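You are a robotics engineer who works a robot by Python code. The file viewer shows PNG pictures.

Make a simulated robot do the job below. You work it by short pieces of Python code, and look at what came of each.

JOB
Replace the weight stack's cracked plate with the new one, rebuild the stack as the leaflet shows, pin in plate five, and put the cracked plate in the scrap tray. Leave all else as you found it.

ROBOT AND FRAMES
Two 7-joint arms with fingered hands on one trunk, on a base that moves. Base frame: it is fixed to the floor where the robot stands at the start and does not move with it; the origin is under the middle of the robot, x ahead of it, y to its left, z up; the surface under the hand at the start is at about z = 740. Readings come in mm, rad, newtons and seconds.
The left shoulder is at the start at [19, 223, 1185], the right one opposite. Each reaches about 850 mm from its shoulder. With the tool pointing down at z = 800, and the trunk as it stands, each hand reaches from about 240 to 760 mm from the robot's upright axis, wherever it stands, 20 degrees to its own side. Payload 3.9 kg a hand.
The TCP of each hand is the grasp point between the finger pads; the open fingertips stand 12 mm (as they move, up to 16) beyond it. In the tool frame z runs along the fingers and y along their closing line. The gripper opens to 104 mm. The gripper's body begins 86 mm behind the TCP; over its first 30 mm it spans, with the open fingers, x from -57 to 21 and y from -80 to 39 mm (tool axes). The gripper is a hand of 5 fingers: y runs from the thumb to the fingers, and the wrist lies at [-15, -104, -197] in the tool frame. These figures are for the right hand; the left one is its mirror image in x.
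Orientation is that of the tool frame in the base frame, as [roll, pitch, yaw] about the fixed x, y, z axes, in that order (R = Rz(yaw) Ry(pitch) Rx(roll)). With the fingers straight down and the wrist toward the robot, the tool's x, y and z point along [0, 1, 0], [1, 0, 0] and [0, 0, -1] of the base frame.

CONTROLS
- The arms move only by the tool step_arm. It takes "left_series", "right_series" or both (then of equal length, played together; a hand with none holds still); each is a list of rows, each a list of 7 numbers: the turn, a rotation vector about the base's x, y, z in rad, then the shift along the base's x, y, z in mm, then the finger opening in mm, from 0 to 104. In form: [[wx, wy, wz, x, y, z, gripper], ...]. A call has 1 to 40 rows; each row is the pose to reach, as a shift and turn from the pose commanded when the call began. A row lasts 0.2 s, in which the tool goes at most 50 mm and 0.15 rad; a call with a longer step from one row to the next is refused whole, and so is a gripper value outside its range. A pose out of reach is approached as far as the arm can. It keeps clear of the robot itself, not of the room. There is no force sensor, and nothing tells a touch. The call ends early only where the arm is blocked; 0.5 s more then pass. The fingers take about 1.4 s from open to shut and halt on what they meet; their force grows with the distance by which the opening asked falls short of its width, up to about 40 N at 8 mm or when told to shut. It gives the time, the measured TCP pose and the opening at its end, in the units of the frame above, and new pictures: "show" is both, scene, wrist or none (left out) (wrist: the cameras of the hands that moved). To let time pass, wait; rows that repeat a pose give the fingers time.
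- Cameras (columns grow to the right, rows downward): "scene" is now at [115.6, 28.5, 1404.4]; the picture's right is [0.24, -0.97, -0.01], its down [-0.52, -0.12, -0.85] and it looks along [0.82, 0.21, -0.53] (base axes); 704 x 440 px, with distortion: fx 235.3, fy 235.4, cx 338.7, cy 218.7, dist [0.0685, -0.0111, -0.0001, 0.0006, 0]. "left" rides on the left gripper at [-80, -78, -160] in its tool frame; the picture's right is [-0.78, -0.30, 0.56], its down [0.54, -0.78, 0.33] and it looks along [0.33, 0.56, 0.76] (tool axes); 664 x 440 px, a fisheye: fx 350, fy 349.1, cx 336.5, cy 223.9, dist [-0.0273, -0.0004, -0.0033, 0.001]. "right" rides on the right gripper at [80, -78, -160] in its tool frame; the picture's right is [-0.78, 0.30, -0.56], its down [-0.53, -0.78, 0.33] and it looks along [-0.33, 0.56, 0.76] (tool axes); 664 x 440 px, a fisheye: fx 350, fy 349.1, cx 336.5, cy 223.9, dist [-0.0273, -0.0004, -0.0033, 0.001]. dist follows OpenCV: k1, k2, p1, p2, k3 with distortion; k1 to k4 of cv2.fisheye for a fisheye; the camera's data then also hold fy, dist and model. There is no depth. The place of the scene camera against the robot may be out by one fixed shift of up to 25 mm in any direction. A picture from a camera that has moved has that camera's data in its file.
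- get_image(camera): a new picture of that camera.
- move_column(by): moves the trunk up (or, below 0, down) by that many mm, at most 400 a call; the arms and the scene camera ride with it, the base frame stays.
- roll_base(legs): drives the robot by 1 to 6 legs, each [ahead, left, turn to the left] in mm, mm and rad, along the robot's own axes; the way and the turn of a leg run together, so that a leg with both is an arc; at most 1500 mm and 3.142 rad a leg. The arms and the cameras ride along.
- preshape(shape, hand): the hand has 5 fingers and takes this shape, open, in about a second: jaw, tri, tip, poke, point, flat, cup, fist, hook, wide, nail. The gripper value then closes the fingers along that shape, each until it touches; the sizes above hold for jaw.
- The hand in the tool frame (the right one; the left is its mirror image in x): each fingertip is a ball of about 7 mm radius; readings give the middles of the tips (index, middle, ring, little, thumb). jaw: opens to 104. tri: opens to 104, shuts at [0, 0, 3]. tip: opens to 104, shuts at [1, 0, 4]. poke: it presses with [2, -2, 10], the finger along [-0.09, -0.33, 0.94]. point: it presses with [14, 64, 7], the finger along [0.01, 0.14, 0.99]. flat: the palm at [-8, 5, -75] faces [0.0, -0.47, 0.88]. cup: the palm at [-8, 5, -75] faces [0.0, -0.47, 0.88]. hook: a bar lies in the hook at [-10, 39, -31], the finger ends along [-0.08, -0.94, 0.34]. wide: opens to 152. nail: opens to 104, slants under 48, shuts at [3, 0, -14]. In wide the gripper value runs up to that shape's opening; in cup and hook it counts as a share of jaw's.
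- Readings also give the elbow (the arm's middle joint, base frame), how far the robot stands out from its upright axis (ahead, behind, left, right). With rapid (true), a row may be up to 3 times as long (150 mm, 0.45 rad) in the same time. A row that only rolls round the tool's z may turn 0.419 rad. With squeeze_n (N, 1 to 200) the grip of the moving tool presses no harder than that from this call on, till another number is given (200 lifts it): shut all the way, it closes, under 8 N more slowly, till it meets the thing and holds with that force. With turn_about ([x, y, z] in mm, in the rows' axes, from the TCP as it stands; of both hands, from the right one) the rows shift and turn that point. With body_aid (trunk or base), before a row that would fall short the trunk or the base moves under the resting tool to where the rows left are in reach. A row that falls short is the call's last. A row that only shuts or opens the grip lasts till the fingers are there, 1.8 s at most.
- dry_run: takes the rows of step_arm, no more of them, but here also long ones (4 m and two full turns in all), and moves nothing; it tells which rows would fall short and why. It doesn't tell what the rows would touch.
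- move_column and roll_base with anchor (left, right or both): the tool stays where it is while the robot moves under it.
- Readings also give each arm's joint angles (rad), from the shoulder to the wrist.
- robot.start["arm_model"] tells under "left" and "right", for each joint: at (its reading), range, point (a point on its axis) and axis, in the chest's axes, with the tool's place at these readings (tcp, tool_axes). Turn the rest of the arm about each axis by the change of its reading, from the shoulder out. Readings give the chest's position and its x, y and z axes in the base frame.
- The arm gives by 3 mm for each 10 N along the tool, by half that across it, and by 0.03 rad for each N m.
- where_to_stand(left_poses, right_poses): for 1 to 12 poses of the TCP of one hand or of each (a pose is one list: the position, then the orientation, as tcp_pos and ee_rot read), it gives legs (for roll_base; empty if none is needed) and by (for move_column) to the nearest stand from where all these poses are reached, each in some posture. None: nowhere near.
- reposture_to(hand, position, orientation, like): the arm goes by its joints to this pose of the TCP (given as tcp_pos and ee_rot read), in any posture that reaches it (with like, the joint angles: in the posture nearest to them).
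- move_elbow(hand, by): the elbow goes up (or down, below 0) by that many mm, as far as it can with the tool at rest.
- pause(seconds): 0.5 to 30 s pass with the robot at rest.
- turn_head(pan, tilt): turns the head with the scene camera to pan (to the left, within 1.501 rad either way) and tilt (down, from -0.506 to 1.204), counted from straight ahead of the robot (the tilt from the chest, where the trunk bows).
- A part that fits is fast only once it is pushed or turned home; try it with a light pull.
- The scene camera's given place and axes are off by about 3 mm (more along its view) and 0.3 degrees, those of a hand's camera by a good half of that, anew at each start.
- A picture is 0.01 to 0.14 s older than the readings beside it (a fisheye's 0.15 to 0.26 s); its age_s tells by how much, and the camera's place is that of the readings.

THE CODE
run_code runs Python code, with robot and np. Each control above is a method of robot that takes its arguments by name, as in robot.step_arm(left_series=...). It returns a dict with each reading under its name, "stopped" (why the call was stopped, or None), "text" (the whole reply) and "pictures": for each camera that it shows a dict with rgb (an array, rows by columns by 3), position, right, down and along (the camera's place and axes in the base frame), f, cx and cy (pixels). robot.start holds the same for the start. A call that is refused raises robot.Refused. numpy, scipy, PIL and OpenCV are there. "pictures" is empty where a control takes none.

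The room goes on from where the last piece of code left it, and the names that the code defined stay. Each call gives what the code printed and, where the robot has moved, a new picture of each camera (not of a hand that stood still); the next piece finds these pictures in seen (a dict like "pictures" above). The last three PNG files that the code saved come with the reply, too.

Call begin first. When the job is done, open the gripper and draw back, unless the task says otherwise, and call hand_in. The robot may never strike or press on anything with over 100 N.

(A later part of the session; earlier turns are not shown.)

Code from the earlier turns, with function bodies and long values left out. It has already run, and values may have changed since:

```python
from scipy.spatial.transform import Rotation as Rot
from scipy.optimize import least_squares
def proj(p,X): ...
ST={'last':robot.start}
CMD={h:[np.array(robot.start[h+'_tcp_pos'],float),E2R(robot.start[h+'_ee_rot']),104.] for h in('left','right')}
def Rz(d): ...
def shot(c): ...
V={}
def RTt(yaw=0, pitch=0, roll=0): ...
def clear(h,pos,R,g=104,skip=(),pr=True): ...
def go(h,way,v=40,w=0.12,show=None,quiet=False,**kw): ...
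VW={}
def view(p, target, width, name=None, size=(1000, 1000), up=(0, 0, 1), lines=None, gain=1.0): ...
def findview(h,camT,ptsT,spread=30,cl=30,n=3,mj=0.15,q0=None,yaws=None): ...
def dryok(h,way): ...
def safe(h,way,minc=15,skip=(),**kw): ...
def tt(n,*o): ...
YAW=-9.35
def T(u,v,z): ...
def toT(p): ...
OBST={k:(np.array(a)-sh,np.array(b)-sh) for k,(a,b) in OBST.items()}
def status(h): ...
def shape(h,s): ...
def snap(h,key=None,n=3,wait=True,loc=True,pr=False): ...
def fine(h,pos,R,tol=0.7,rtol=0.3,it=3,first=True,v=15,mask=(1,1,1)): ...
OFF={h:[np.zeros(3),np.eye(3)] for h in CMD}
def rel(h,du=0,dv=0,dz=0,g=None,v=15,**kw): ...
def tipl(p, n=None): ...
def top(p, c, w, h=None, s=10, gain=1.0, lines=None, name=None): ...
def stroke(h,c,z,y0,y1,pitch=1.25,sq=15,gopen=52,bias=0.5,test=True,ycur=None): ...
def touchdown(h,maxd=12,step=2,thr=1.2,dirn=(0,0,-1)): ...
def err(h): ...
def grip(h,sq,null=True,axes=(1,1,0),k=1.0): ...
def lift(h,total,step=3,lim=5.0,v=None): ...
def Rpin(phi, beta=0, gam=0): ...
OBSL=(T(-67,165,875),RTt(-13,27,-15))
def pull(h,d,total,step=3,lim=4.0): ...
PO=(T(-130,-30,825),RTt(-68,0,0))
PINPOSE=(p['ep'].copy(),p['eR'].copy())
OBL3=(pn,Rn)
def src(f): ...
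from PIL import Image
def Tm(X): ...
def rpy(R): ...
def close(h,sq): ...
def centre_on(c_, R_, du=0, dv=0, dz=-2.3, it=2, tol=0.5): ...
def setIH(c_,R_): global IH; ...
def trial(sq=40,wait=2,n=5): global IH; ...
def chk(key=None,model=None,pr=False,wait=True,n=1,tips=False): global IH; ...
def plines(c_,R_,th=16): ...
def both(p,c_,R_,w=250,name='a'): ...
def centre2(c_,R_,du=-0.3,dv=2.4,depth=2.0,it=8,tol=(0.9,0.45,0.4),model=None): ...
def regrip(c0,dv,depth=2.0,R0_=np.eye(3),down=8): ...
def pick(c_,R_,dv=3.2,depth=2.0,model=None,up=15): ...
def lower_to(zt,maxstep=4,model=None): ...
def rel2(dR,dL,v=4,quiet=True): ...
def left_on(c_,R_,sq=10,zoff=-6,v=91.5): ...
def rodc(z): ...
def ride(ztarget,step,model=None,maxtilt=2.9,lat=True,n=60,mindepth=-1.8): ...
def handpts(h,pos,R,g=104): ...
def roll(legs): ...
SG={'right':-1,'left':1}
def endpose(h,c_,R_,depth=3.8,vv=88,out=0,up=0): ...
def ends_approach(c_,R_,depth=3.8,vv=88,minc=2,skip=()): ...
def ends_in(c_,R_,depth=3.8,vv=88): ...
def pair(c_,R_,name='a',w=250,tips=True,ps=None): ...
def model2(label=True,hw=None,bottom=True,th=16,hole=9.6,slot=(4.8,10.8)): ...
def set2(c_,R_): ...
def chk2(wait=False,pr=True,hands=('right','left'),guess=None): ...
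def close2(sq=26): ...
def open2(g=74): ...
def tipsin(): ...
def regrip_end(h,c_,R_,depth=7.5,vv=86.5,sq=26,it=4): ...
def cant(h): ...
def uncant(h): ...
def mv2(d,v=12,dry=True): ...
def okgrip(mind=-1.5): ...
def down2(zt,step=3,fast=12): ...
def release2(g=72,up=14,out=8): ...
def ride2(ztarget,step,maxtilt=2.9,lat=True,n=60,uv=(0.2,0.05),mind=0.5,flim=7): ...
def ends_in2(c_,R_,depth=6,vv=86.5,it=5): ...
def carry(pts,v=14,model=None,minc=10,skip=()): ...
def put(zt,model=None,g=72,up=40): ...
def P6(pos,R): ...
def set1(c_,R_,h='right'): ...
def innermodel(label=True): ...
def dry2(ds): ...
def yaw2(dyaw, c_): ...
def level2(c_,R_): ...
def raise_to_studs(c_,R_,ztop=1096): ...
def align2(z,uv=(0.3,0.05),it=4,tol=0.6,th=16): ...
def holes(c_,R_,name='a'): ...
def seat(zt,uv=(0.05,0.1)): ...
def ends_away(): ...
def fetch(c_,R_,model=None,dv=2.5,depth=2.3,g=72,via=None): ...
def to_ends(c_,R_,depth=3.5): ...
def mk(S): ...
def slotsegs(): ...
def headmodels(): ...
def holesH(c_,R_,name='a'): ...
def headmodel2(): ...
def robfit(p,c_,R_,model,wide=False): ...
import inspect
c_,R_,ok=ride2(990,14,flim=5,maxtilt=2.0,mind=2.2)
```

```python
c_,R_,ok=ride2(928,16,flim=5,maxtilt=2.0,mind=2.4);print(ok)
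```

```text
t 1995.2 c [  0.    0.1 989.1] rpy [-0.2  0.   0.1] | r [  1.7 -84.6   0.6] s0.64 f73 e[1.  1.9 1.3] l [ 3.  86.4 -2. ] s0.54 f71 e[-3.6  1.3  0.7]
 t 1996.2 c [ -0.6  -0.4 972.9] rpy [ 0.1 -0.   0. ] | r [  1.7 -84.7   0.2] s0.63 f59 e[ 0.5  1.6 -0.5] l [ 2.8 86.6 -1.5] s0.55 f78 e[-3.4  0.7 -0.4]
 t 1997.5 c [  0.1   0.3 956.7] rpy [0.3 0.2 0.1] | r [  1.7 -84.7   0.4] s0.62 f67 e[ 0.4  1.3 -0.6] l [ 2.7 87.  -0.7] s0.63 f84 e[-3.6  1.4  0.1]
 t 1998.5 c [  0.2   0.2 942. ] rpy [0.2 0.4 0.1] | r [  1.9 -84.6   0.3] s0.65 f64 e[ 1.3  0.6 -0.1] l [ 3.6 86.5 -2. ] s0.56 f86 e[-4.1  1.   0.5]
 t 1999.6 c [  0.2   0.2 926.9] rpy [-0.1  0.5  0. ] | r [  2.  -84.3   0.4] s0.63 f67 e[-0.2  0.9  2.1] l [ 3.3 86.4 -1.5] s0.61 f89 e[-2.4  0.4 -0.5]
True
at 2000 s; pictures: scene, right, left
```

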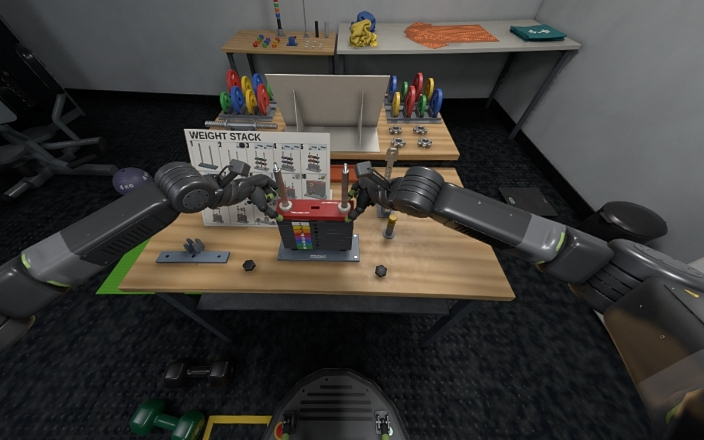

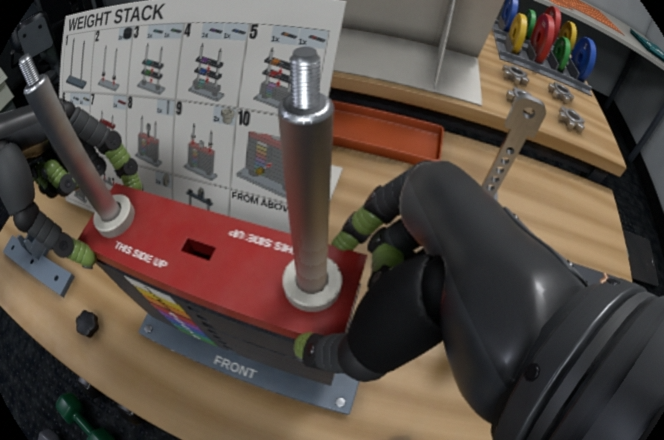

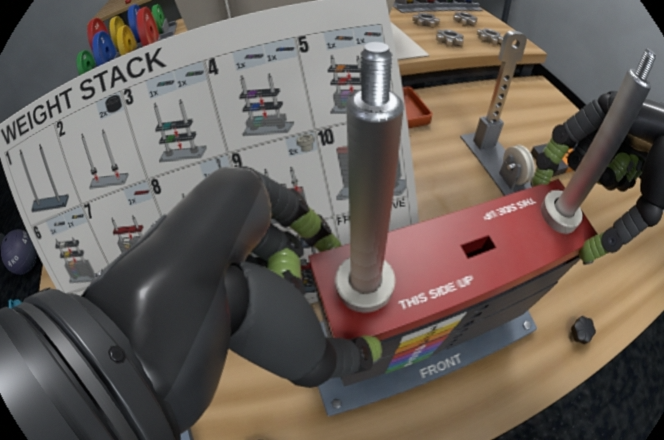

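```python
c_,R_=seat(918.9)
print(c_,rpy(R_))
```

```text
t 2000.1 c [  0.1   0.2 926.6] rpy [-0.4  0.5  0. ] | r [  2.  -84.3   0.3] s0.62 f67 e[-0.2  0.9  2.1] l [ 3.3 86.2 -1.7] s0.61 f89 e[-2.4  0.3 -0.8]
 t 2001.4 c [  0.1  -0.  923.2] rpy [ 0.   0.2 -0. ] | r [  2.  -84.3  -0.1] s0.60 f65 e[-0.1  1.2  1. ] l [ 3.4 86.4 -1.9] s0.54 f87 e[-3.1  0.3  1. ]
 t 2002.2 c [  0.1   0.  921.8] rpy [ 0.1  0.2 -0. ] | r [  1.8 -84.5   0.2] s0.59 f59 e[-0.4 -0.5  1.4] l [ 3.5 86.6 -1.6] s0.60 f88 e[-3.   0.7 -0.4]
 t 2002.9 c [  0.1   0.2 919.3] rpy [-0.2  0.6  0. ] | r [  2.  -84.6  -0.2] s0.54 f67 e[0.3 1.2 2.5] l [ 3.5 86.8 -1.8] s0.57 f88 e[-3.7  1.5  1.8]
 t 2008.5 c [  0.1   0.2 919.3] rpy [-0.2  0.5  0. ] | r [  1.6 -85.8  -0.1] s0.55 f60 e[ 1.2 -0.3  0.7] l [ 3.9 88.1 -2.1] s0.53 f88 e[-2.5  1.6 -0.4]
[  0.1    0.22 919.34] [-0.21  0.54  0.03]
at 2009 s; pictures: scene, right, left
```

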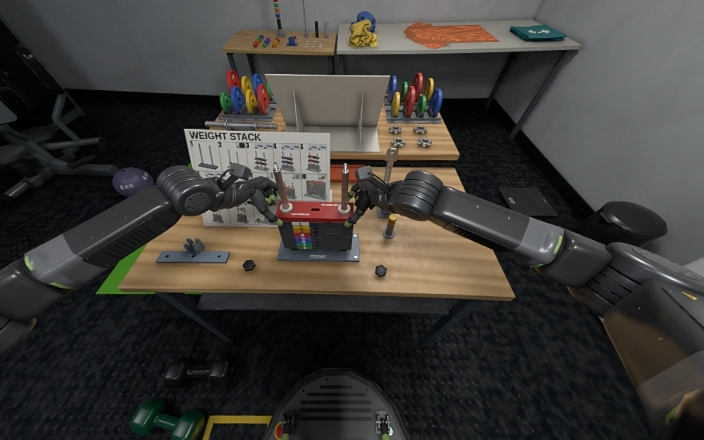

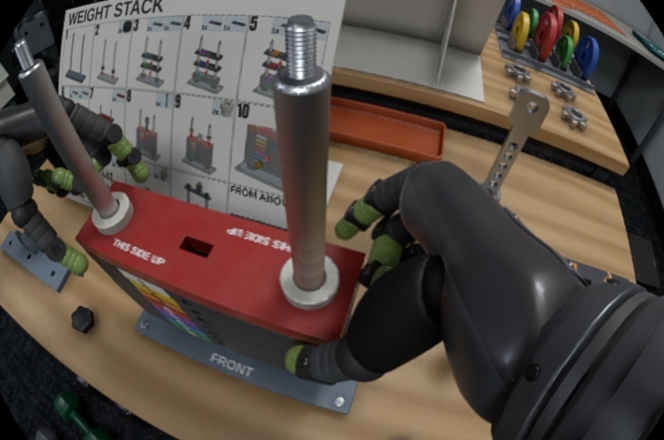

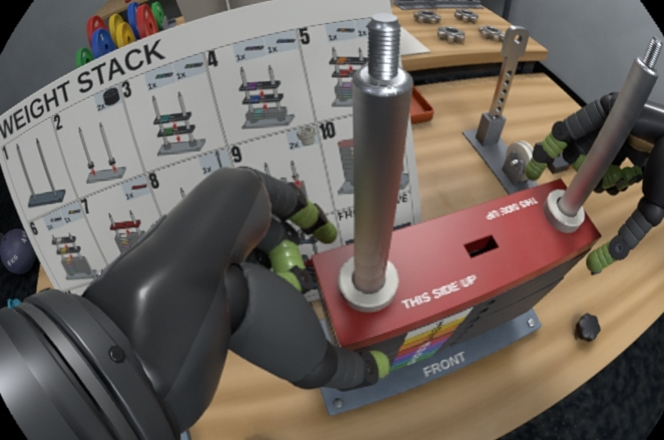

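```python
OBST['plates']=(np.array([-29.,-100,750]),np.array([29.,100,920]))
OBST.pop('front',None)
ends_away()
status()
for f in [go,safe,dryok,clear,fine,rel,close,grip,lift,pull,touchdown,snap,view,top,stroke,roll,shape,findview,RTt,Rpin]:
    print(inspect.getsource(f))
print(OBSL,OBL3,PO,PINPOSE)
```

```text
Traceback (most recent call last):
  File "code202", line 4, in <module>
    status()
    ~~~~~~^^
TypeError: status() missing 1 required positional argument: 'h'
at 2014 s; pictures: scene, right, left
```

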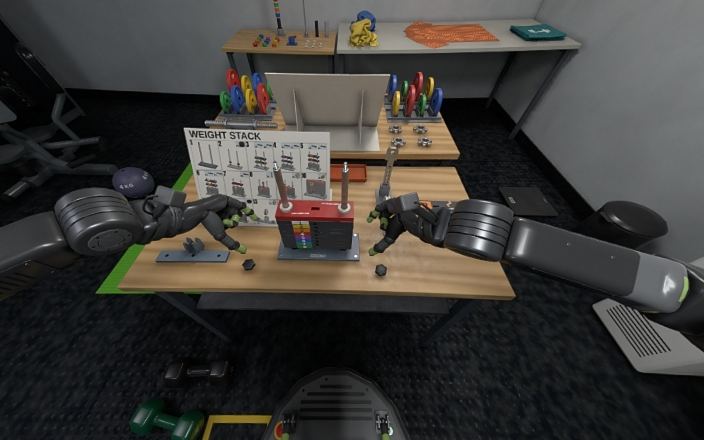

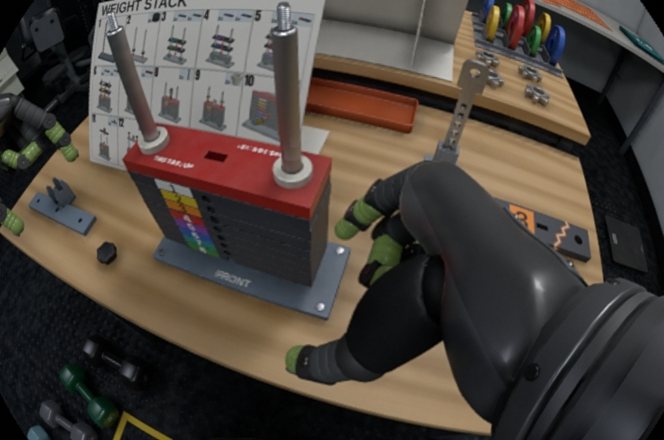

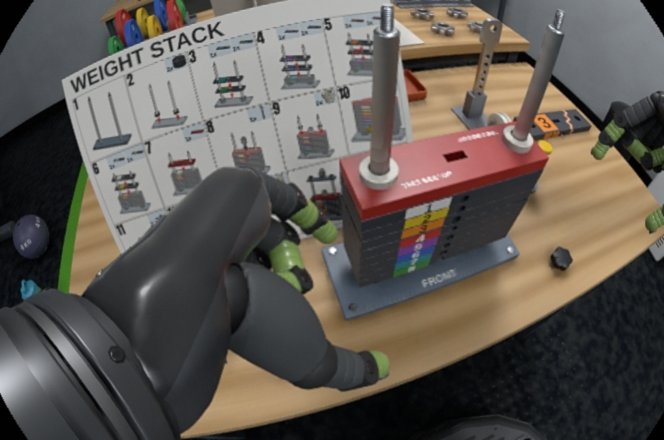

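```python
for h in SG: status(h)
print(OBSL,OBL3,PO,PINPOSE)
```

```text
right t 2014.3 T [-100.49 -137.51  951.9 ] err [ 2.82 -2.01 -1.27] rot [ 0.09 -0.04 -0.08] g 75.7 q [ 0.95  0.96 -1.17  2.31  0.65 -1.05  1.6 ]
left t 2014.3 T [-102.84  137.16  954.5 ] err [-2.5   1.98  2.44] rot [ 0.02 -0.01 -0.04] g 74.7 q [ 0.65  1.26 -0.81  2.23  1.06 -0.79  1.12]
(array([605.69, 381.15, 875.  ]), array([[ 0.37,  0.87,  0.33],
       [ 0.89, -0.23, -0.39],
       [-0.26,  0.44, -0.86]])) (array([ 687.29,  354.21, 1008.43]), array([[ 0.73,  0.54,  0.42],
       [ 0.67, -0.48, -0.56],
       [-0.1 ,  0.69, -0.72]])) (array([511.85, 198.97, 825.  ]), array([[ 0.98,  0.22,  0.  ],
       [ 0.22, -0.98,  0.  ],
       [ 0.  ,  0.  , -1.  ]])) (array([667.24, -25.2 , 815.29]), array([[-0.77,  0.63,  0.07],
       [ 0.63,  0.78,  0.02],
       [-0.04,  0.06, -1.  ]]))
at 2014 s; pictures: none, as the robot has not moved
```

```python
for n,P in (('OBSL',OBSL),('OBL3',OBL3),('PO',PO),('PINPOSE',PINPOSE)):
    print(n,toT(P[0]),(Rz(-YAW)@P[1]).round(2).tolist())
Image.fromarray(np.hstack([V['stem_grip']['rgb'],V['stem_inhand']['rgb'],V['stem_parked']['rgb']])).save('a.png')
print([ (k,V[k]['hand'],toT(V[k]['ep'])) for k in ('stem_grip','stem_inhand','stem_parked')])
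print(ST['last']['robot x, y, heading'])
R=RTt(0)
way=[(T(-100,-170,1040),R),(T(60,-200,1040),R),(T(240.7,-225.1,1000),R),(T(240.7,-225.1,921),R),(T(240.7,-225.1,1000),R),(T(60,-190,1110),R),(T(-60,-150,1125),R),(T(-60,0,1125),R),(T(0,0,1125),R),(T(0,0,938),R)]
dryok('right',way)
```

```text
OBSL [-67. 165. 875.] [[0.22, 0.89, 0.39], [0.94, -0.09, -0.33], [-0.26, 0.44, -0.86]]
OBL3 [  17.89  151.68 1008.43] [[0.61, 0.61, 0.5], [0.78, -0.39, -0.49], [-0.1, 0.69, -0.72]]
PO [-130.  -30.  825.] [[0.93, 0.37, 0.0], [0.37, -0.93, 0.0], [0.0, 0.0, -1.0]]
PINPOSE [  59.75 -225.95  815.29] [[-0.87, 0.49, 0.07], [0.5, 0.87, 0.03], [-0.04, 0.06, -1.0]]
[('stem_grip', 'right', array([  0.16,   0.05, 938.03])), ('stem_inhand', 'right', array([  -1.37,    2.09, 1103.67])), ('stem_parked', 'right', array([ 241.63, -225.06,  984.4 ]))]
[132.8, 229.7, -0.142]
every row is in reach
at 2014 s; pictures: scene, a.png
```

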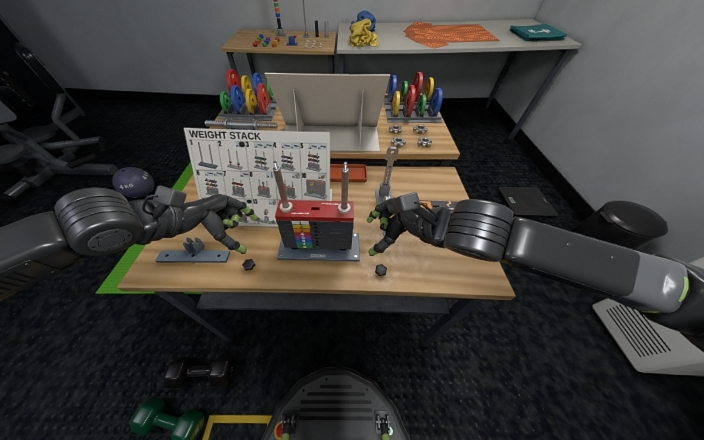

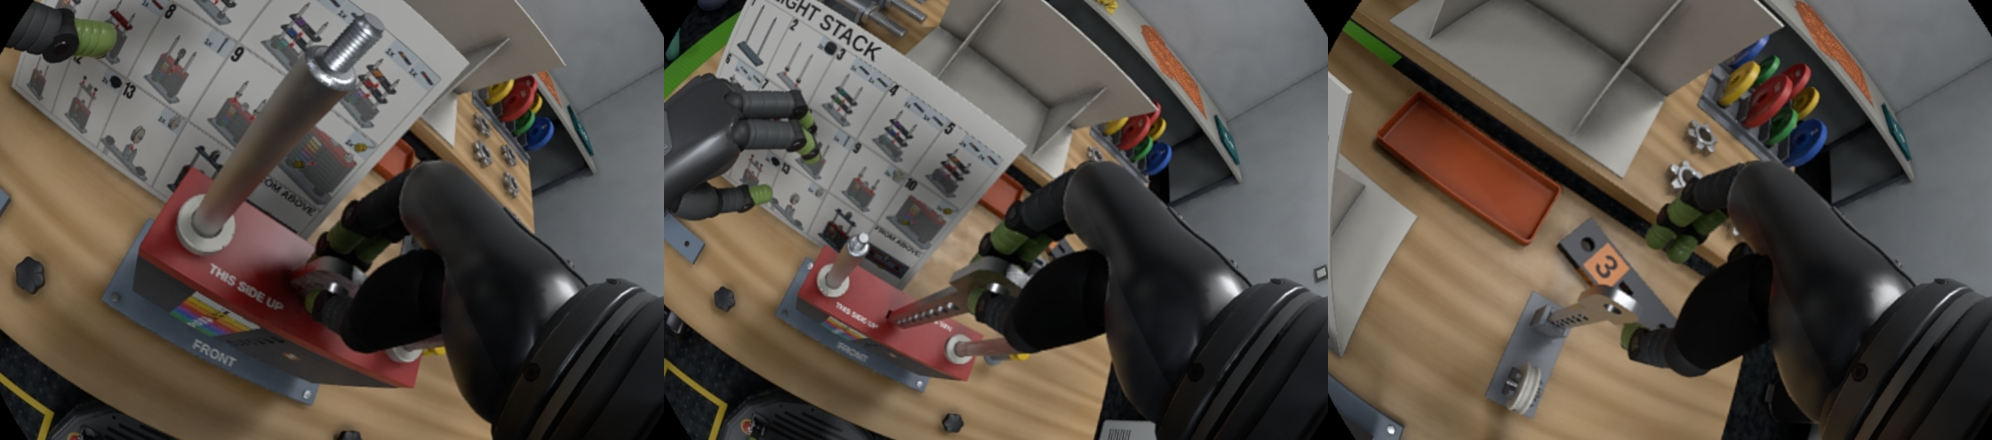

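```python
R=RTt(0)
OFF['right']=[np.zeros(3),np.eye(3)];OFF['left']=[np.zeros(3),np.eye(3)]
safe('right',[(T(-100,-190,1020),R,72)],v=40)
shape('right','tri')
safe('right',[(T(60,-215,1020),R,50),(T(240.7,-225.1,990),R,50)],v=40,skip=('stem',))
p=fine('right',T(240.7,-225.1,984),R)
p=snap('right','st1',pr=True)
print(toT(ST['last']['right_elbow']))
L=[([T(240,-225,780),T(240,-225,952)],(0,255,255))]
a=view(p,T(240,-225,900),160,size=(700,900))['out'];b=view(V['stem_parked'],T(240,-225,900),160,size=(700,900))['out']
Image.fromarray(np.hstack([a,b])).save('a.png')
```

```text
min clear 56 at [-102.89 -142.31  961.52]
clear {'plates': (56, 0)}
every row is in reach
right t 2016.0 T [-100.05 -188.82 1022.2 ] err [-0.05  1.18  2.2 ] rot [ 0.06  0.09 -0.21] g 75.7 q [ 1.36  0.78 -1.23  2.31  0.91 -1.74  1.39]
min clear 95 at [ -70.91 -194.55 1020.  ]
clear {}
every row is in reach
right t 2019.8 T [ 243.29 -226.84  988.7 ] err [ 2.59 -1.74 -1.3 ] rot [ 0.06  0.15 -0.21] g 50.4 q [ 1.51  0.15 -1.19  0.45  1.   -1.03  0.34]
 fine right feat 0 err [ 1.43 -3.31  1.94] rot [ 0.16  0.09 -0.18]
 fine right feat 0 err [-0.55  0.29  0.19] rot [ 0.15  0.09 -0.12]
 snap right feat 0 cam [ 239.93 -224.83  984.86] read [ 240.62 -224.75  983.3 ] cmd [ 239.49 -222.29  982.35]
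[-157.44 -316.03 1167.2 ]
at 2023 s; pictures: scene, right, a.png
```

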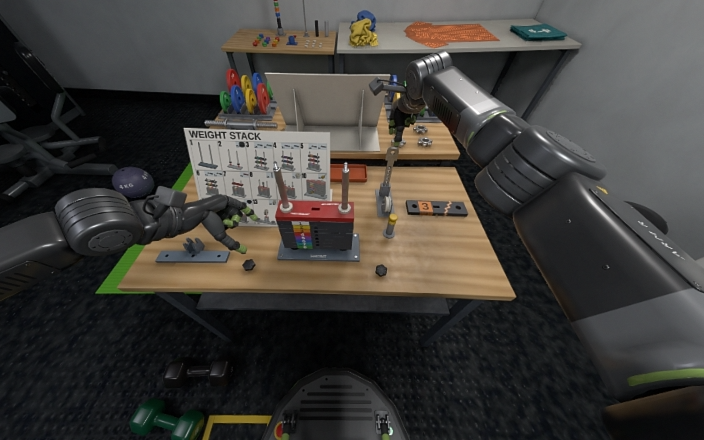

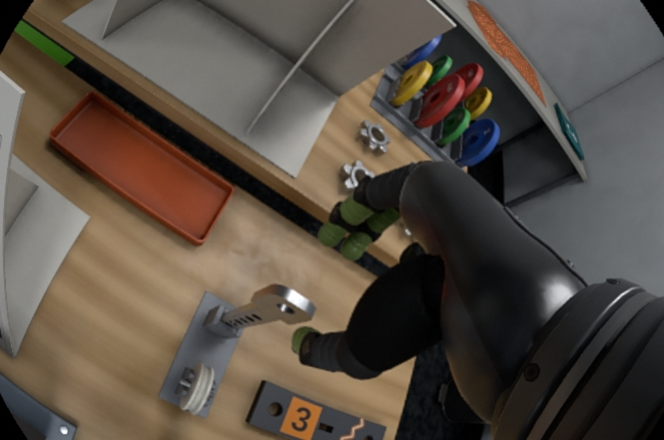

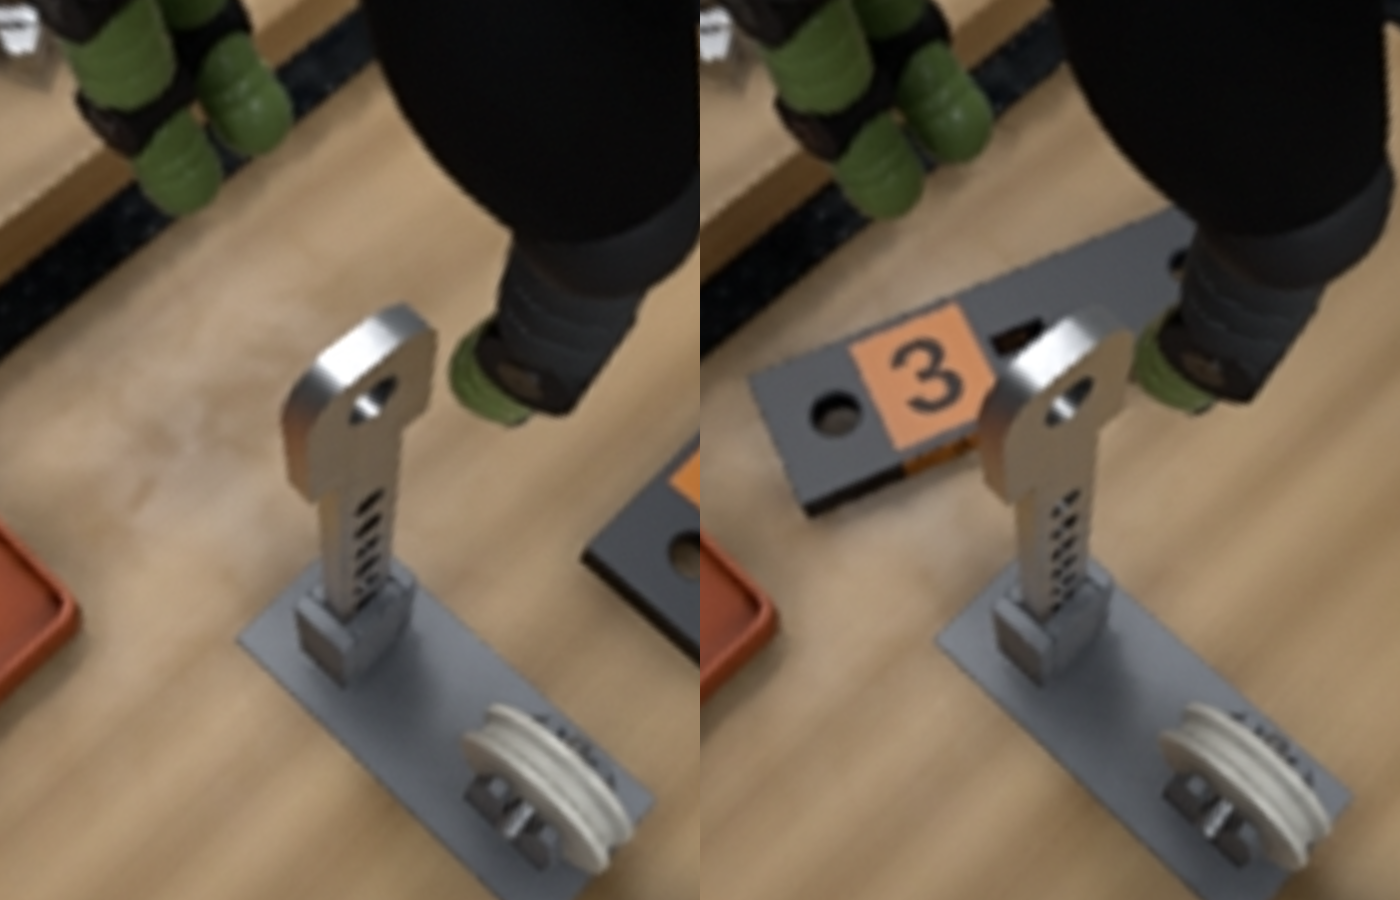

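```python
R=RTt(0)
safe('left',[(T(-90,175,1010),CMD['left'][1],72),(OBL3[0],OBL3[1],72)],v=30)
go('right',[(T(240.7,-225.1,945)+OFF['right'][0],OFF['right'][1]@R,40)],v=15,quiet=True)
p=fine('right',T(240.7,-225.1,921),R,v=8,tol=0.6)
p=snap('right','st2',pr=True)
print(p['tips'])
view(p,T(240,-225,921),110,'a',size=(800,800),lines=tipl(p))
```

```text
min clear 53 at [  17.89  151.68 1008.43]
clear {'rodL': (53, 7)}
every row is in reach
left t 2026.2 T [  18.38  153.67 1007.7 ] err [ 0.49  2.   -0.73] rot [ 0.03 -0.21  0.17] g 74.7 q [ 0.73  1.17 -0.9   1.9   1.77 -0.13 -0.44]
 fine right feat 0 err [-0.24  2.   -0.05] rot [ 0.13  0.08 -0.14]
 fine right feat 0 err [ 0.63  1.34 -0.05] rot [0.16 0.08 0.3 ]
 fine right feat 0 err [ 0.36 -0.38 -0.62] rot [-0.43  0.16 -0.19]
 fine right feat 0 err [-0.25  0.88 -0.97] rot [ 0.06 -0.28 -0.16]
 snap right feat 0 cam [ 240.46 -223.94  920.39] read [ 240.4  -224.68  919.5 ] cmd [ 238.84 -224.81  919.96]
[[  8.4  27.8   4.1]
 [ -8.4  27.2   4.7]
 [-24.6  -7.4 -55.1]
 [-37.2  -7.9 -60.5]
 [ -0.1 -27.3   2.8]]
at 2033 s; pictures: scene, right, left, a.png
```

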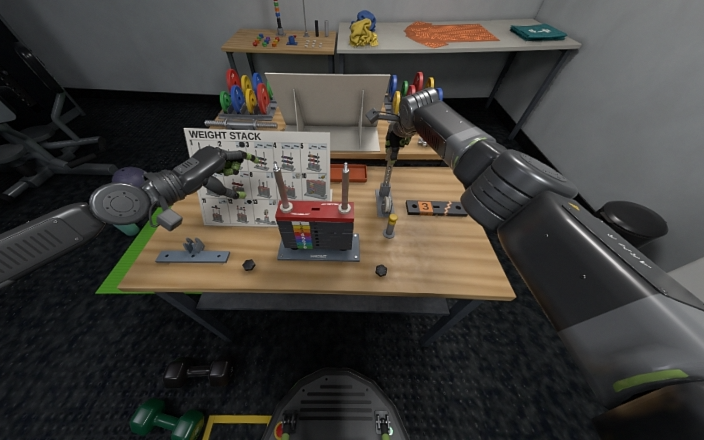

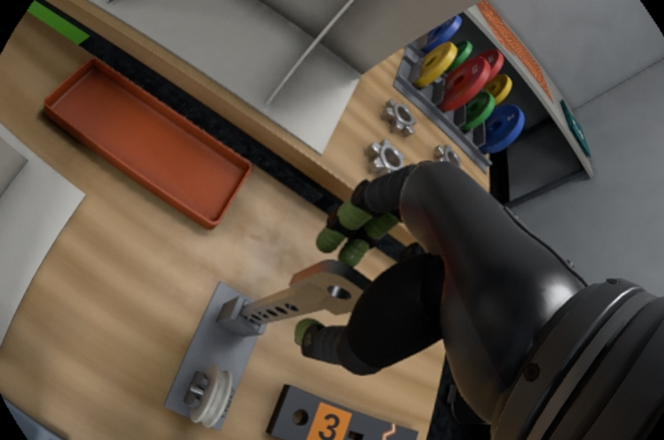

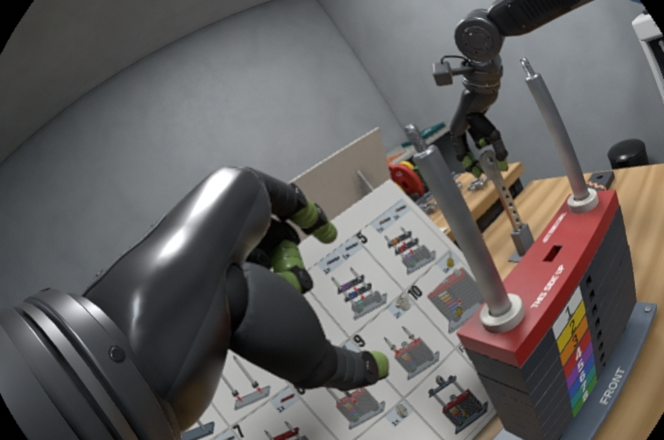

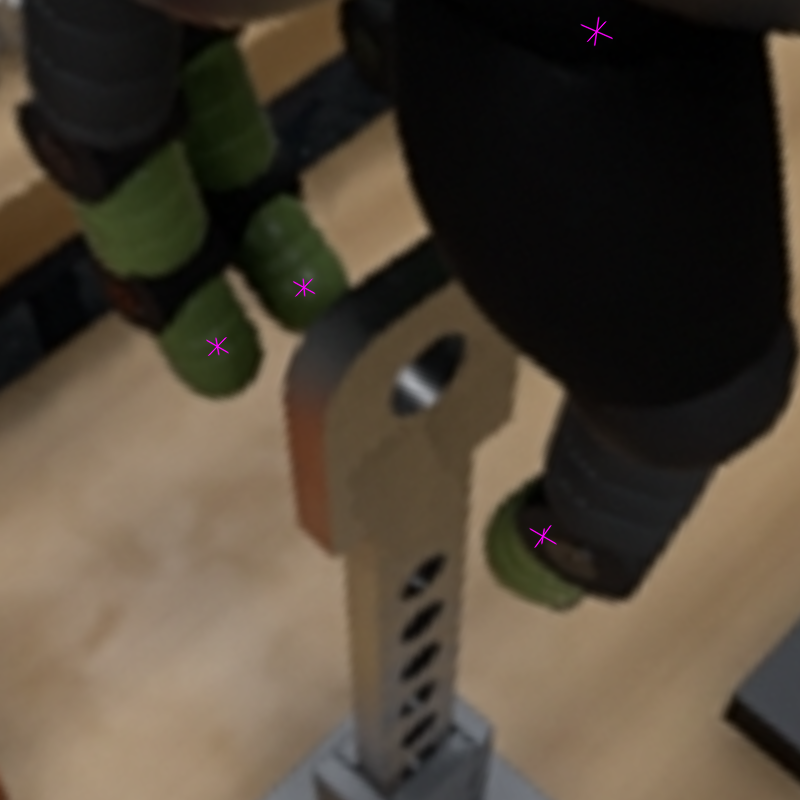

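```python
rel('right',dv=-0.6,dz=0.6,quiet=True)
grip('right',20)
p=snap('right','st3',pr=True)
ok=lift('right',12,step=4) and lift('right',54,step=9)
p=snap('right','st4',pr=True);pl=snap('left','st4l',pr=True)
a=view(V['st3'],V['st3']['ep']-[0,0,60],150,size=(650,900))['out'];b=view(p,p['ep']-[0,0,60],150,size=(650,900))['out'];c=view(pl,p['ep']-[0,0,90],220,size=(650,900))['out']
Image.fromarray(np.hstack([a,b,c])).save('a.png')
```

```text
grip 1.1 defl [ 0.38  0.16 -0.2 ] [ 0.11 -0.11  0.  ] [[7.6, 5.1, 3.9], [-9.0, 6.2, 3.1], [-25.4, -5.3, -63.8], [-36.2, -7.1, -69.3], [0.5, -12.6, 4.1]]
 snap right feat 0 cam [ 239.47 -225.08  920.52] read [ 240.32 -226.01  920.  ] cmd [ 238.84 -225.41  920.56]
[[0.2, 0.2, -2.0], [0.7, 0.1, -1.1], [2.0, -0.1, -0.4]]
[[0.9, -0.4, 0.3], [1.1, 1.1, 1.4], [0.6, -0.8, 1.2], [1.9, 1.7, -0.4], [0.9, 1.3, -0.5], [0.1, -1.2, -1.0]]
 snap right feat 0 cam [ 239.73 -225.18  986.9 ] read [ 239.84 -226.8   985.4 ] cmd [ 238.84 -225.41  986.56]
 snap left feat 53 cam [  19.19  153.54 1007.6 ] read [  17.68  154.27 1007.5 ] cmd [  17.89  151.68 1008.43]
at 2048 s; pictures: scene, right, a.png
```

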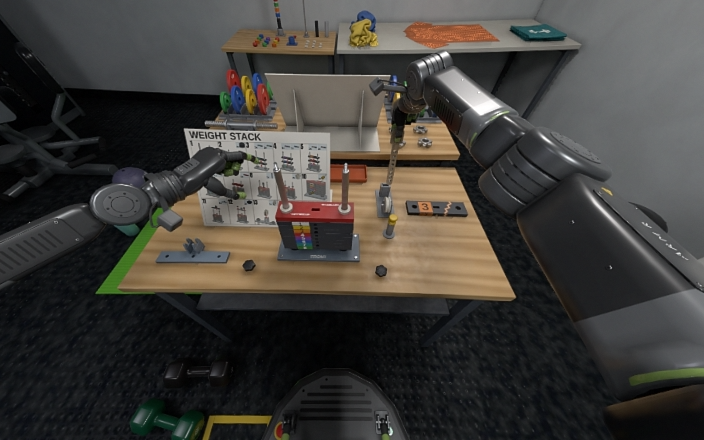

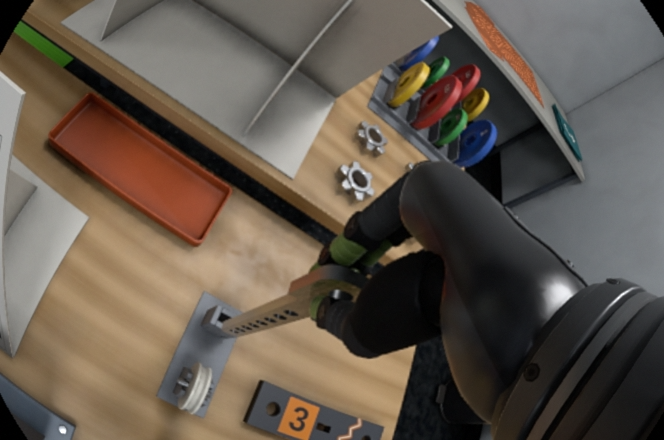

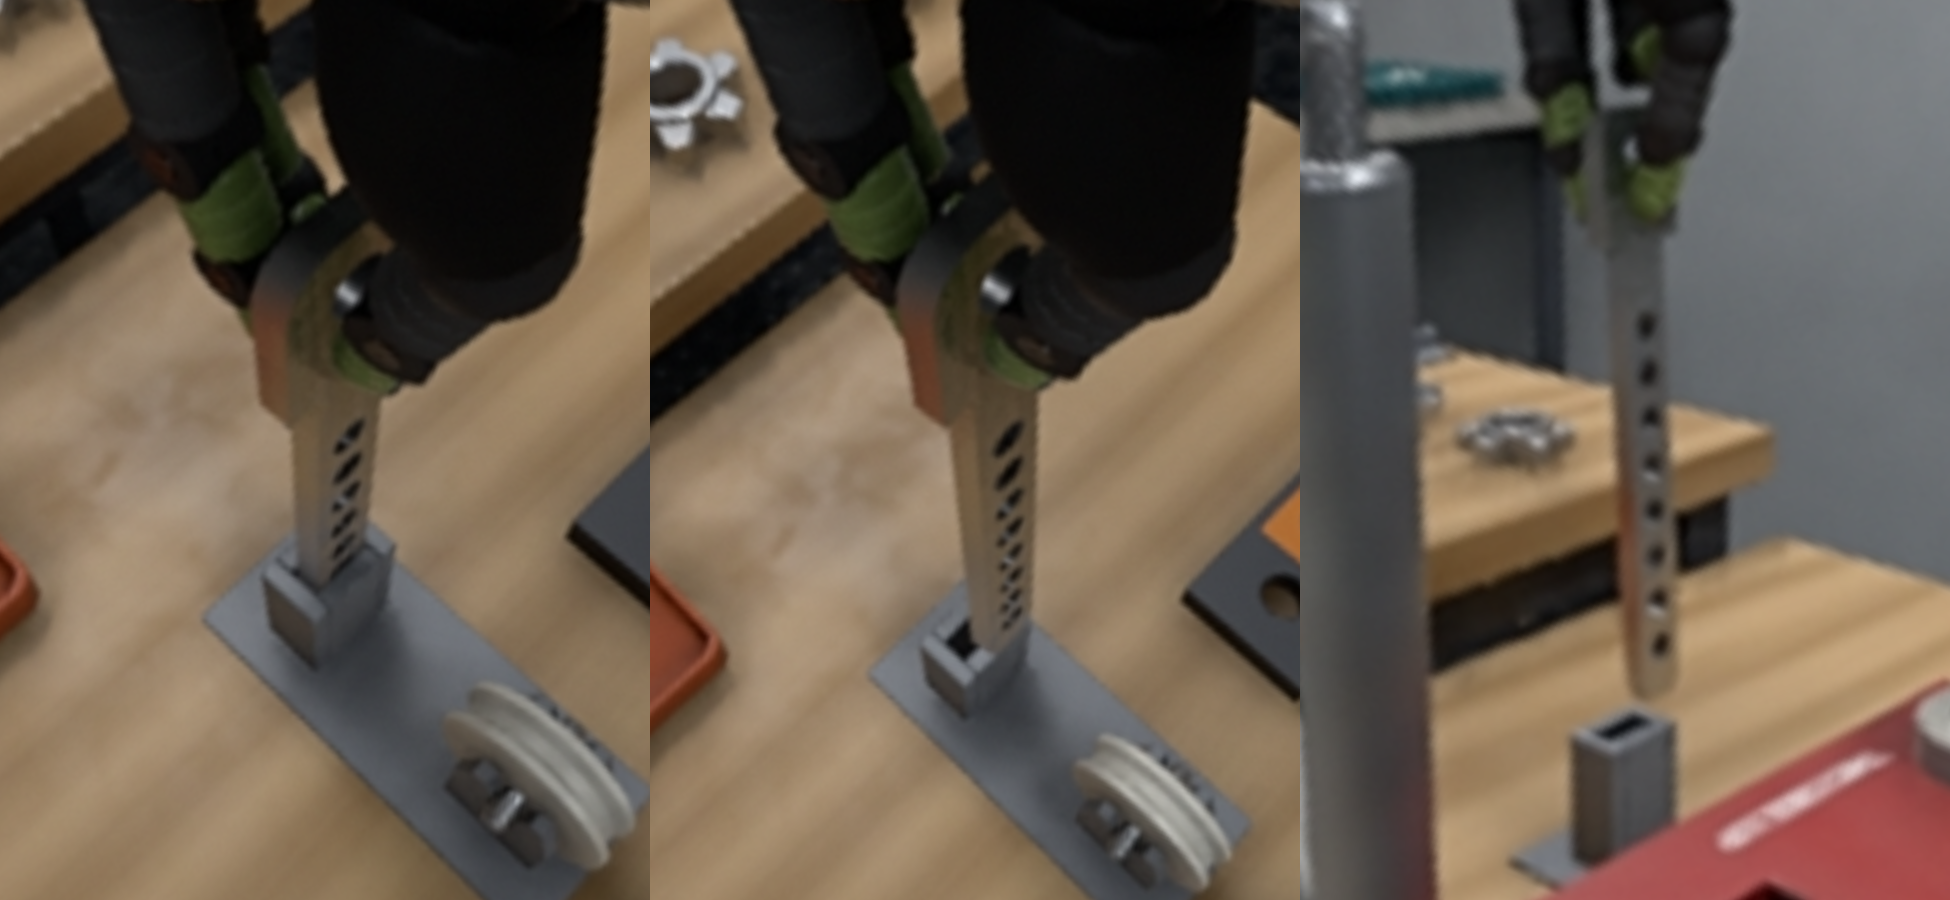

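```python
R=RTt(0)
OBST.pop('stem')
way=[(T(230,-225,1020),R),(T(170,-215,1070),R),(T(60,-190,1115),R),(T(-60,-150,1125),R),(T(-60,0,1125),R)]
safe('right',way,v=25)
OFF['right']=[np.zeros(3),np.eye(3)]
p=snap('right','st5',pr=True);pl=snap('left','st5l',pr=True)
a=view(p,p['ep']-[0,0,100],130,name='va',size=(900,1000))['out'];c=view(pl,p['ep']-[0,0,110],150,name='vb',size=(700,1000))['out']
Image.fromarray(np.hstack([a,c])).save('a.png')
import os
for n in ('va','vb'): os.remove(n+'.png')
```

```text
min clear 64 at [ -60.  -90. 1125.]
clear {}
every row is in reach
right t 2052.8 T [ -58.      0.83 1121.8 ] err [ 2.    0.83 -3.2 ] rot [-0.29  0.38 -0.15] g 0.0 q [ 1.85  0.17 -1.44  1.74  1.2  -1.71  1.53]
 snap right feat 90 cam [ -58.56    1.79 1122.96] read [ -58.02    0.93 1121.5 ] cmd [ -60.   -0. 1125.]
 snap left feat 54 cam [  19.19  153.91 1007.52] read [  19.83  153.51 1008.4 ] cmd [  17.89  151.68 1008.43]
at 2054 s; pictures: scene, right, a.png
```

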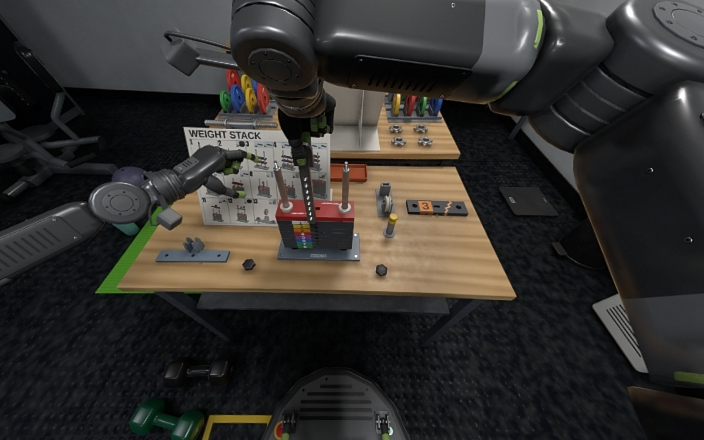

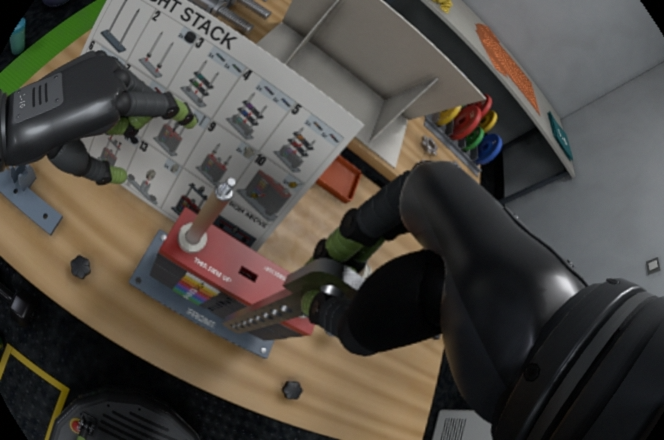

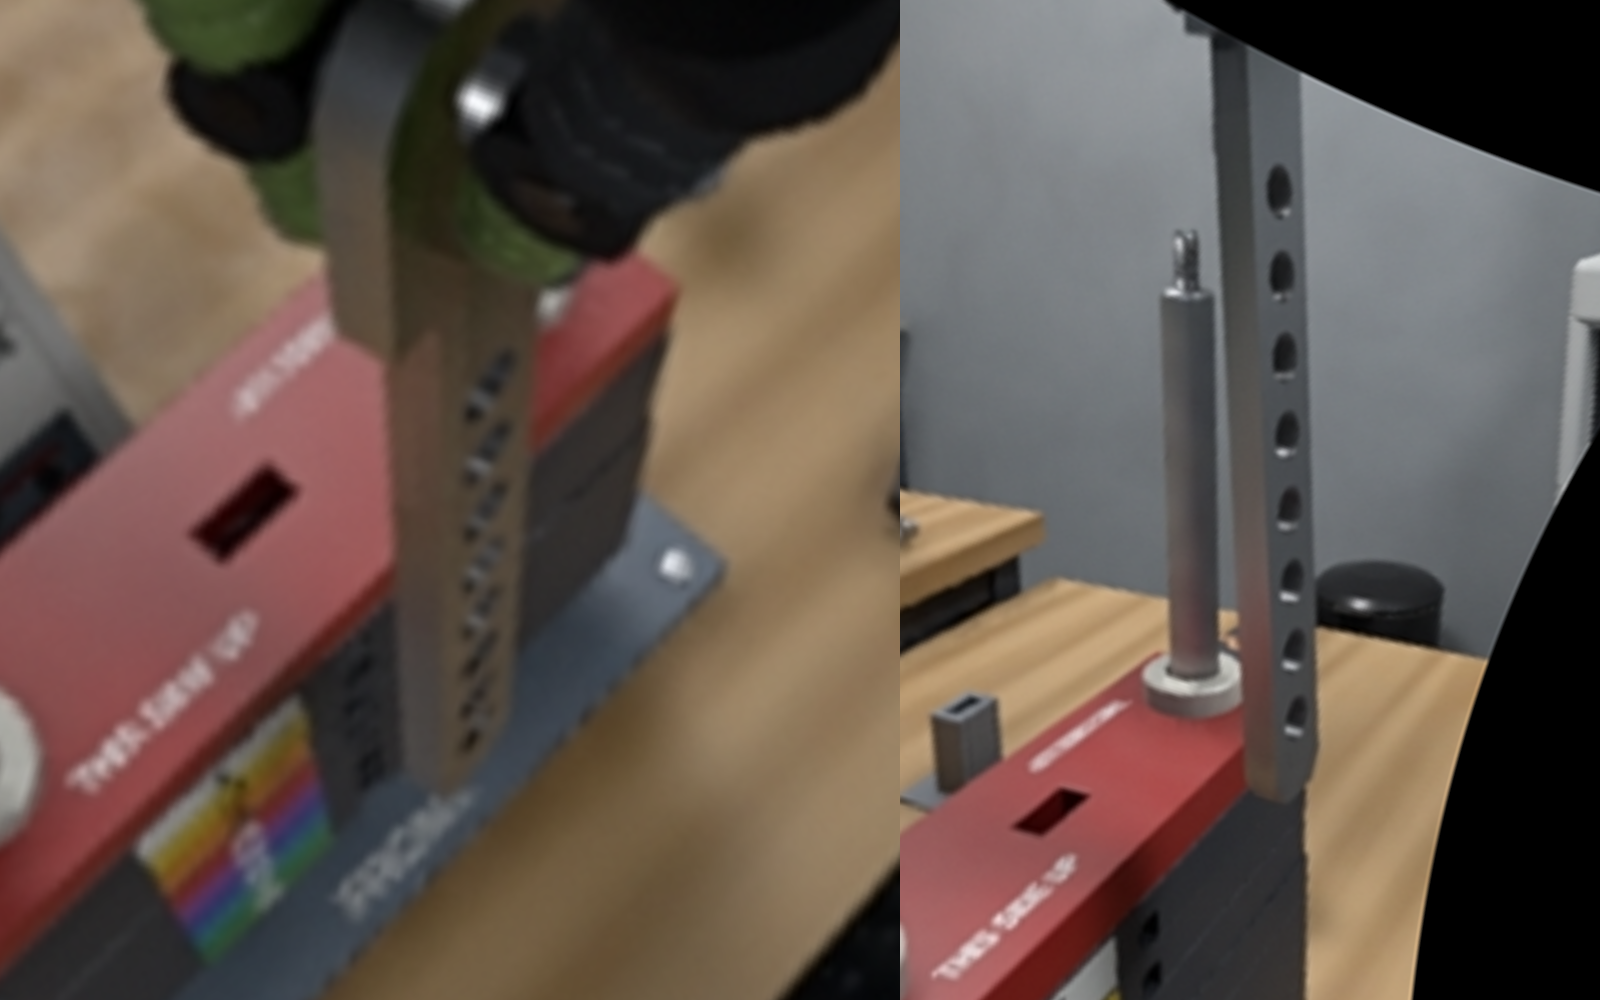

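```python
va,vb=VW['va'],VW['vb']
tt('low hole',(va,474,738),(vb,396,716))
tt('top hole',(va,490,385),(vb,379,191))
tt('tip FL',(va,446,795),(vb,383,803))
```

```text
low hole [-75.37  13.66 971.02] [0.5, 0.4]
top hole [ -66.88    4.5  1076.13] [5.7, 3.5]
tip FL [-75.73  20.63 954.45] [0.1, 0.0]
at 2054 s; pictures: none, as the robot has not moved
```

```python
pl=V['st5l'];p=V['st5']
hl=[(379,191),(382,274),(385,355),(387,433),(389,508),(391,580),(393,650),(396,716)]
def f(x):
    c=x[:3];R=Rot.from_rotvec(np.radians(x[3:])).as_matrix()
    H=np.array([c+R@[-4,0,-46.2-16*k] for k in range(8)])
    r=(proj(vb,Tm(H))-np.array(hl)).ravel()/5
    # right view: front-left edge as a line
    E=proj(va,Tm(np.array([c+R@[-4,10,-30],c+R@[-4,10,-160]])));d=(E[1]-E[0]);d/=np.linalg.norm(d);n=np.array([-d[1],d[0]])
    r2=[(np.array(q)-E[0])@n/8 for q in ((441,340),(446,740))]
    return np.r_[r,r2,(c-toT(p['ep'])-[-2,0,0])/1.0,x[5]/1.0]
s=least_squares(f,np.r_[toT(p['ep']),0,0,0]);print(s.x,s.fun.round(1))
SC,SR=s.x[:3],Rot.from_rotvec(np.radians(s.x[3:])).as_matrix()
print('tip',SC+SR@[0,0,-181])
def slines(c,R):
    g=lambda X:list(Tm(c+np.array(X,float)@R.T));L=[]
    L.append(g([(-4,10,-19),(-4,10,-173),(-4,7,-181),(-4,-7,-181),(-4,-10,-173),(-4,-10,-19)]))
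    L.append(g([(4,10,-19),(4,10,-173),(4,7,-181),(-4,7,-181)]))
    for k in range(8):
        t=np.linspace(0,2*np.pi,25);L.append(g(np.c_[-4+0*t,4.4*np.cos(t),-46.2-16*k+4.4*np.sin(t)]))
    return L
a=view(p,p['ep']-[0,0,100],130,size=(900,1000),lines=slines(SC,SR))['out'];c=view(pl,p['ep']-[0,0,110],150,size=(700,1000),lines=slines(SC,SR))['out']
Image.fromarray(np.hstack([a,c])).save('a.png')
```

```text
[ -60.2     1.23 1122.44    0.73    2.03    0.13] [ 0.9 -0.2  0.6 -0.   0.3 -0.1  0.1 -0.1 -0.  -0.1 -0.2  0.  -0.3  0.  -0.7  0.3 -1.2  0.7  0.2 -0.3 -0.2  0.1]
tip [-66.61   3.53 941.56]
at 2054 s; pictures: a.png
```

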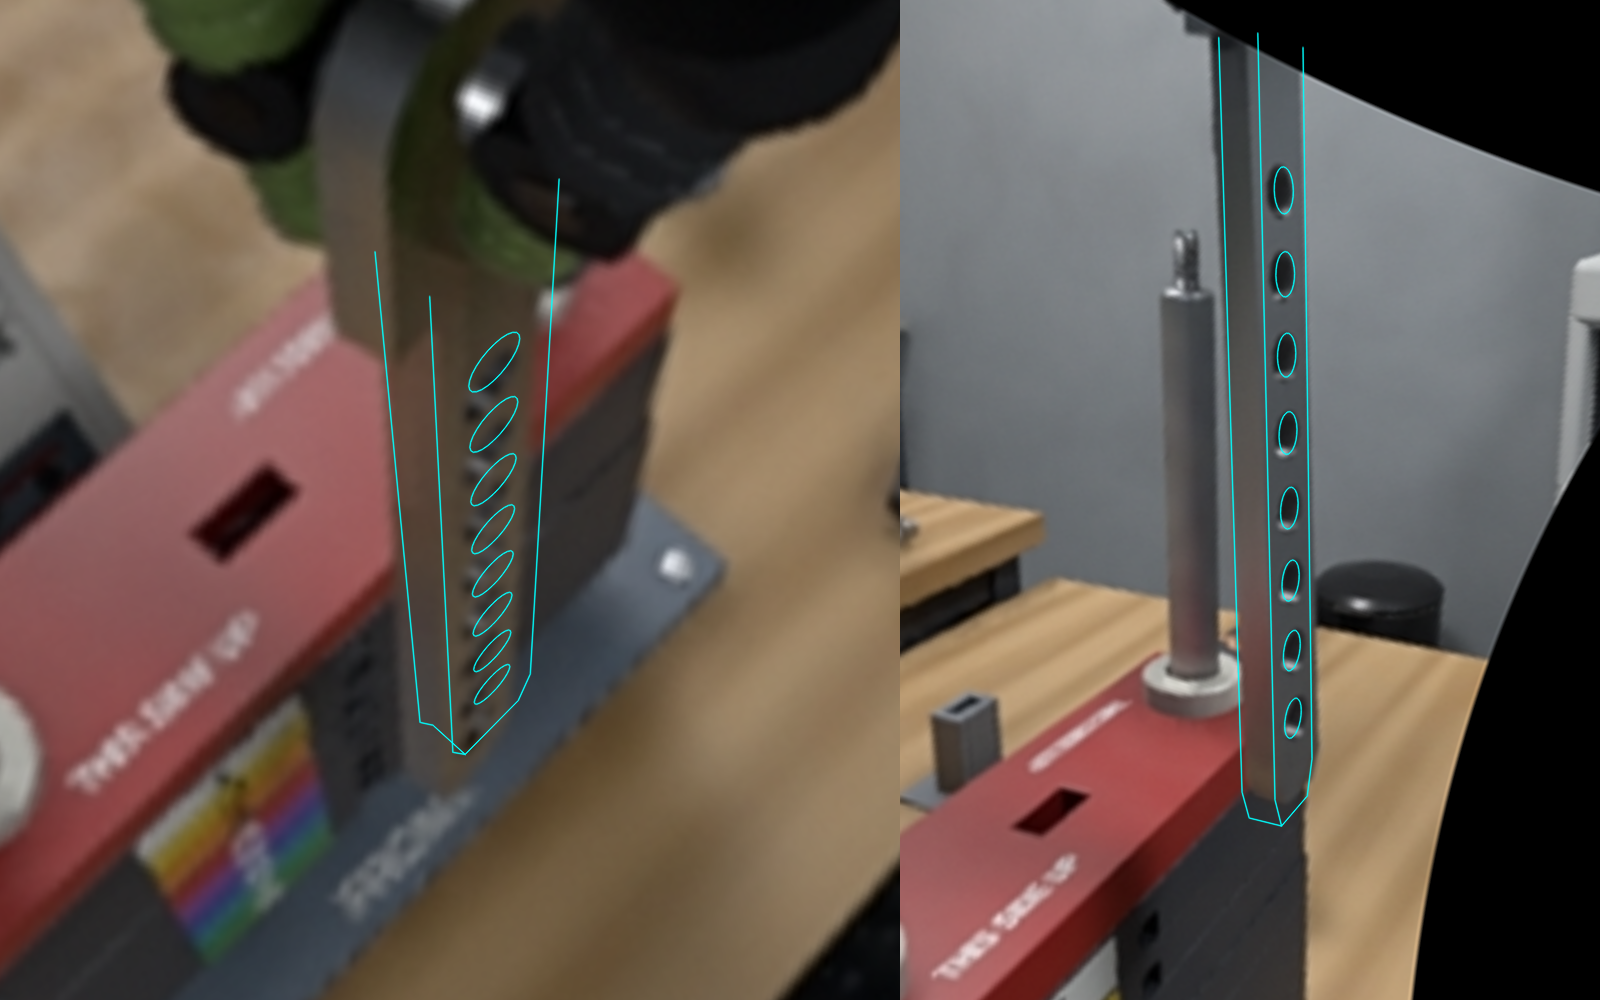

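```python
hr=[(490,385),(486,457),(484,520),(483,574),(481,622),(479,665),(477,703),(474,738)]
def f(x):
    c=x[:3];R=Rot.from_rotvec(np.radians(x[3:])).as_matrix()
    H=np.array([c+R@[-4,0,-46.2-16*k] for k in range(8)])
    r=(proj(vb,Tm(H))-np.array(hl)).ravel()/4;r2=(proj(va,Tm(H))-np.array(hr)).ravel()/8
    return np.r_[r,r2,(c-toT(p['ep'])-[-3,0,0])/2.0,x[5]/1.0]
s=least_squares(f,np.r_[toT(p['ep']),0,0,0]);print(s.x,s.fun.round(1))
SC,SR=s.x[:3],Rot.from_rotvec(np.radians(s.x[3:])).as_matrix()
print('tip',SC+SR@[0,0,-181])
sc=shot('scene')
a=view(p,p['ep']-[0,0,100],130,size=(700,1000),lines=slines(SC,SR))['out'];c=view(pl,p['ep']-[0,0,110],130,size=(600,1000),lines=slines(SC,SR))['out'];d=view(sc,p['ep']-[0,0,110],180,size=(650,1000),lines=slines(SC,SR)+plines((0,0,919),np.eye(3)))['out']
Image.fromarray(np.hstack([a,c,d])).save('a.png')
```

```text
[ -60.88    3.55 1123.69    2.78    3.35   -0.04] [ 1.  -2.2  0.7 -1.5  0.4 -0.9  0.4 -0.3  0.3  0.5  0.3  1.4  0.2  2.3 -0.1  3.7 -1.   0.3 -0.6 -0.4 -0.5 -0.9 -0.4 -1.1 -0.2 -1.2 -0.  -1.1  0.1 -1.   0.5
 -0.9  0.3  1.   0.5 -0. ]
tip [-71.44  12.33 943.21]
at 2054 s; pictures: a.png
```

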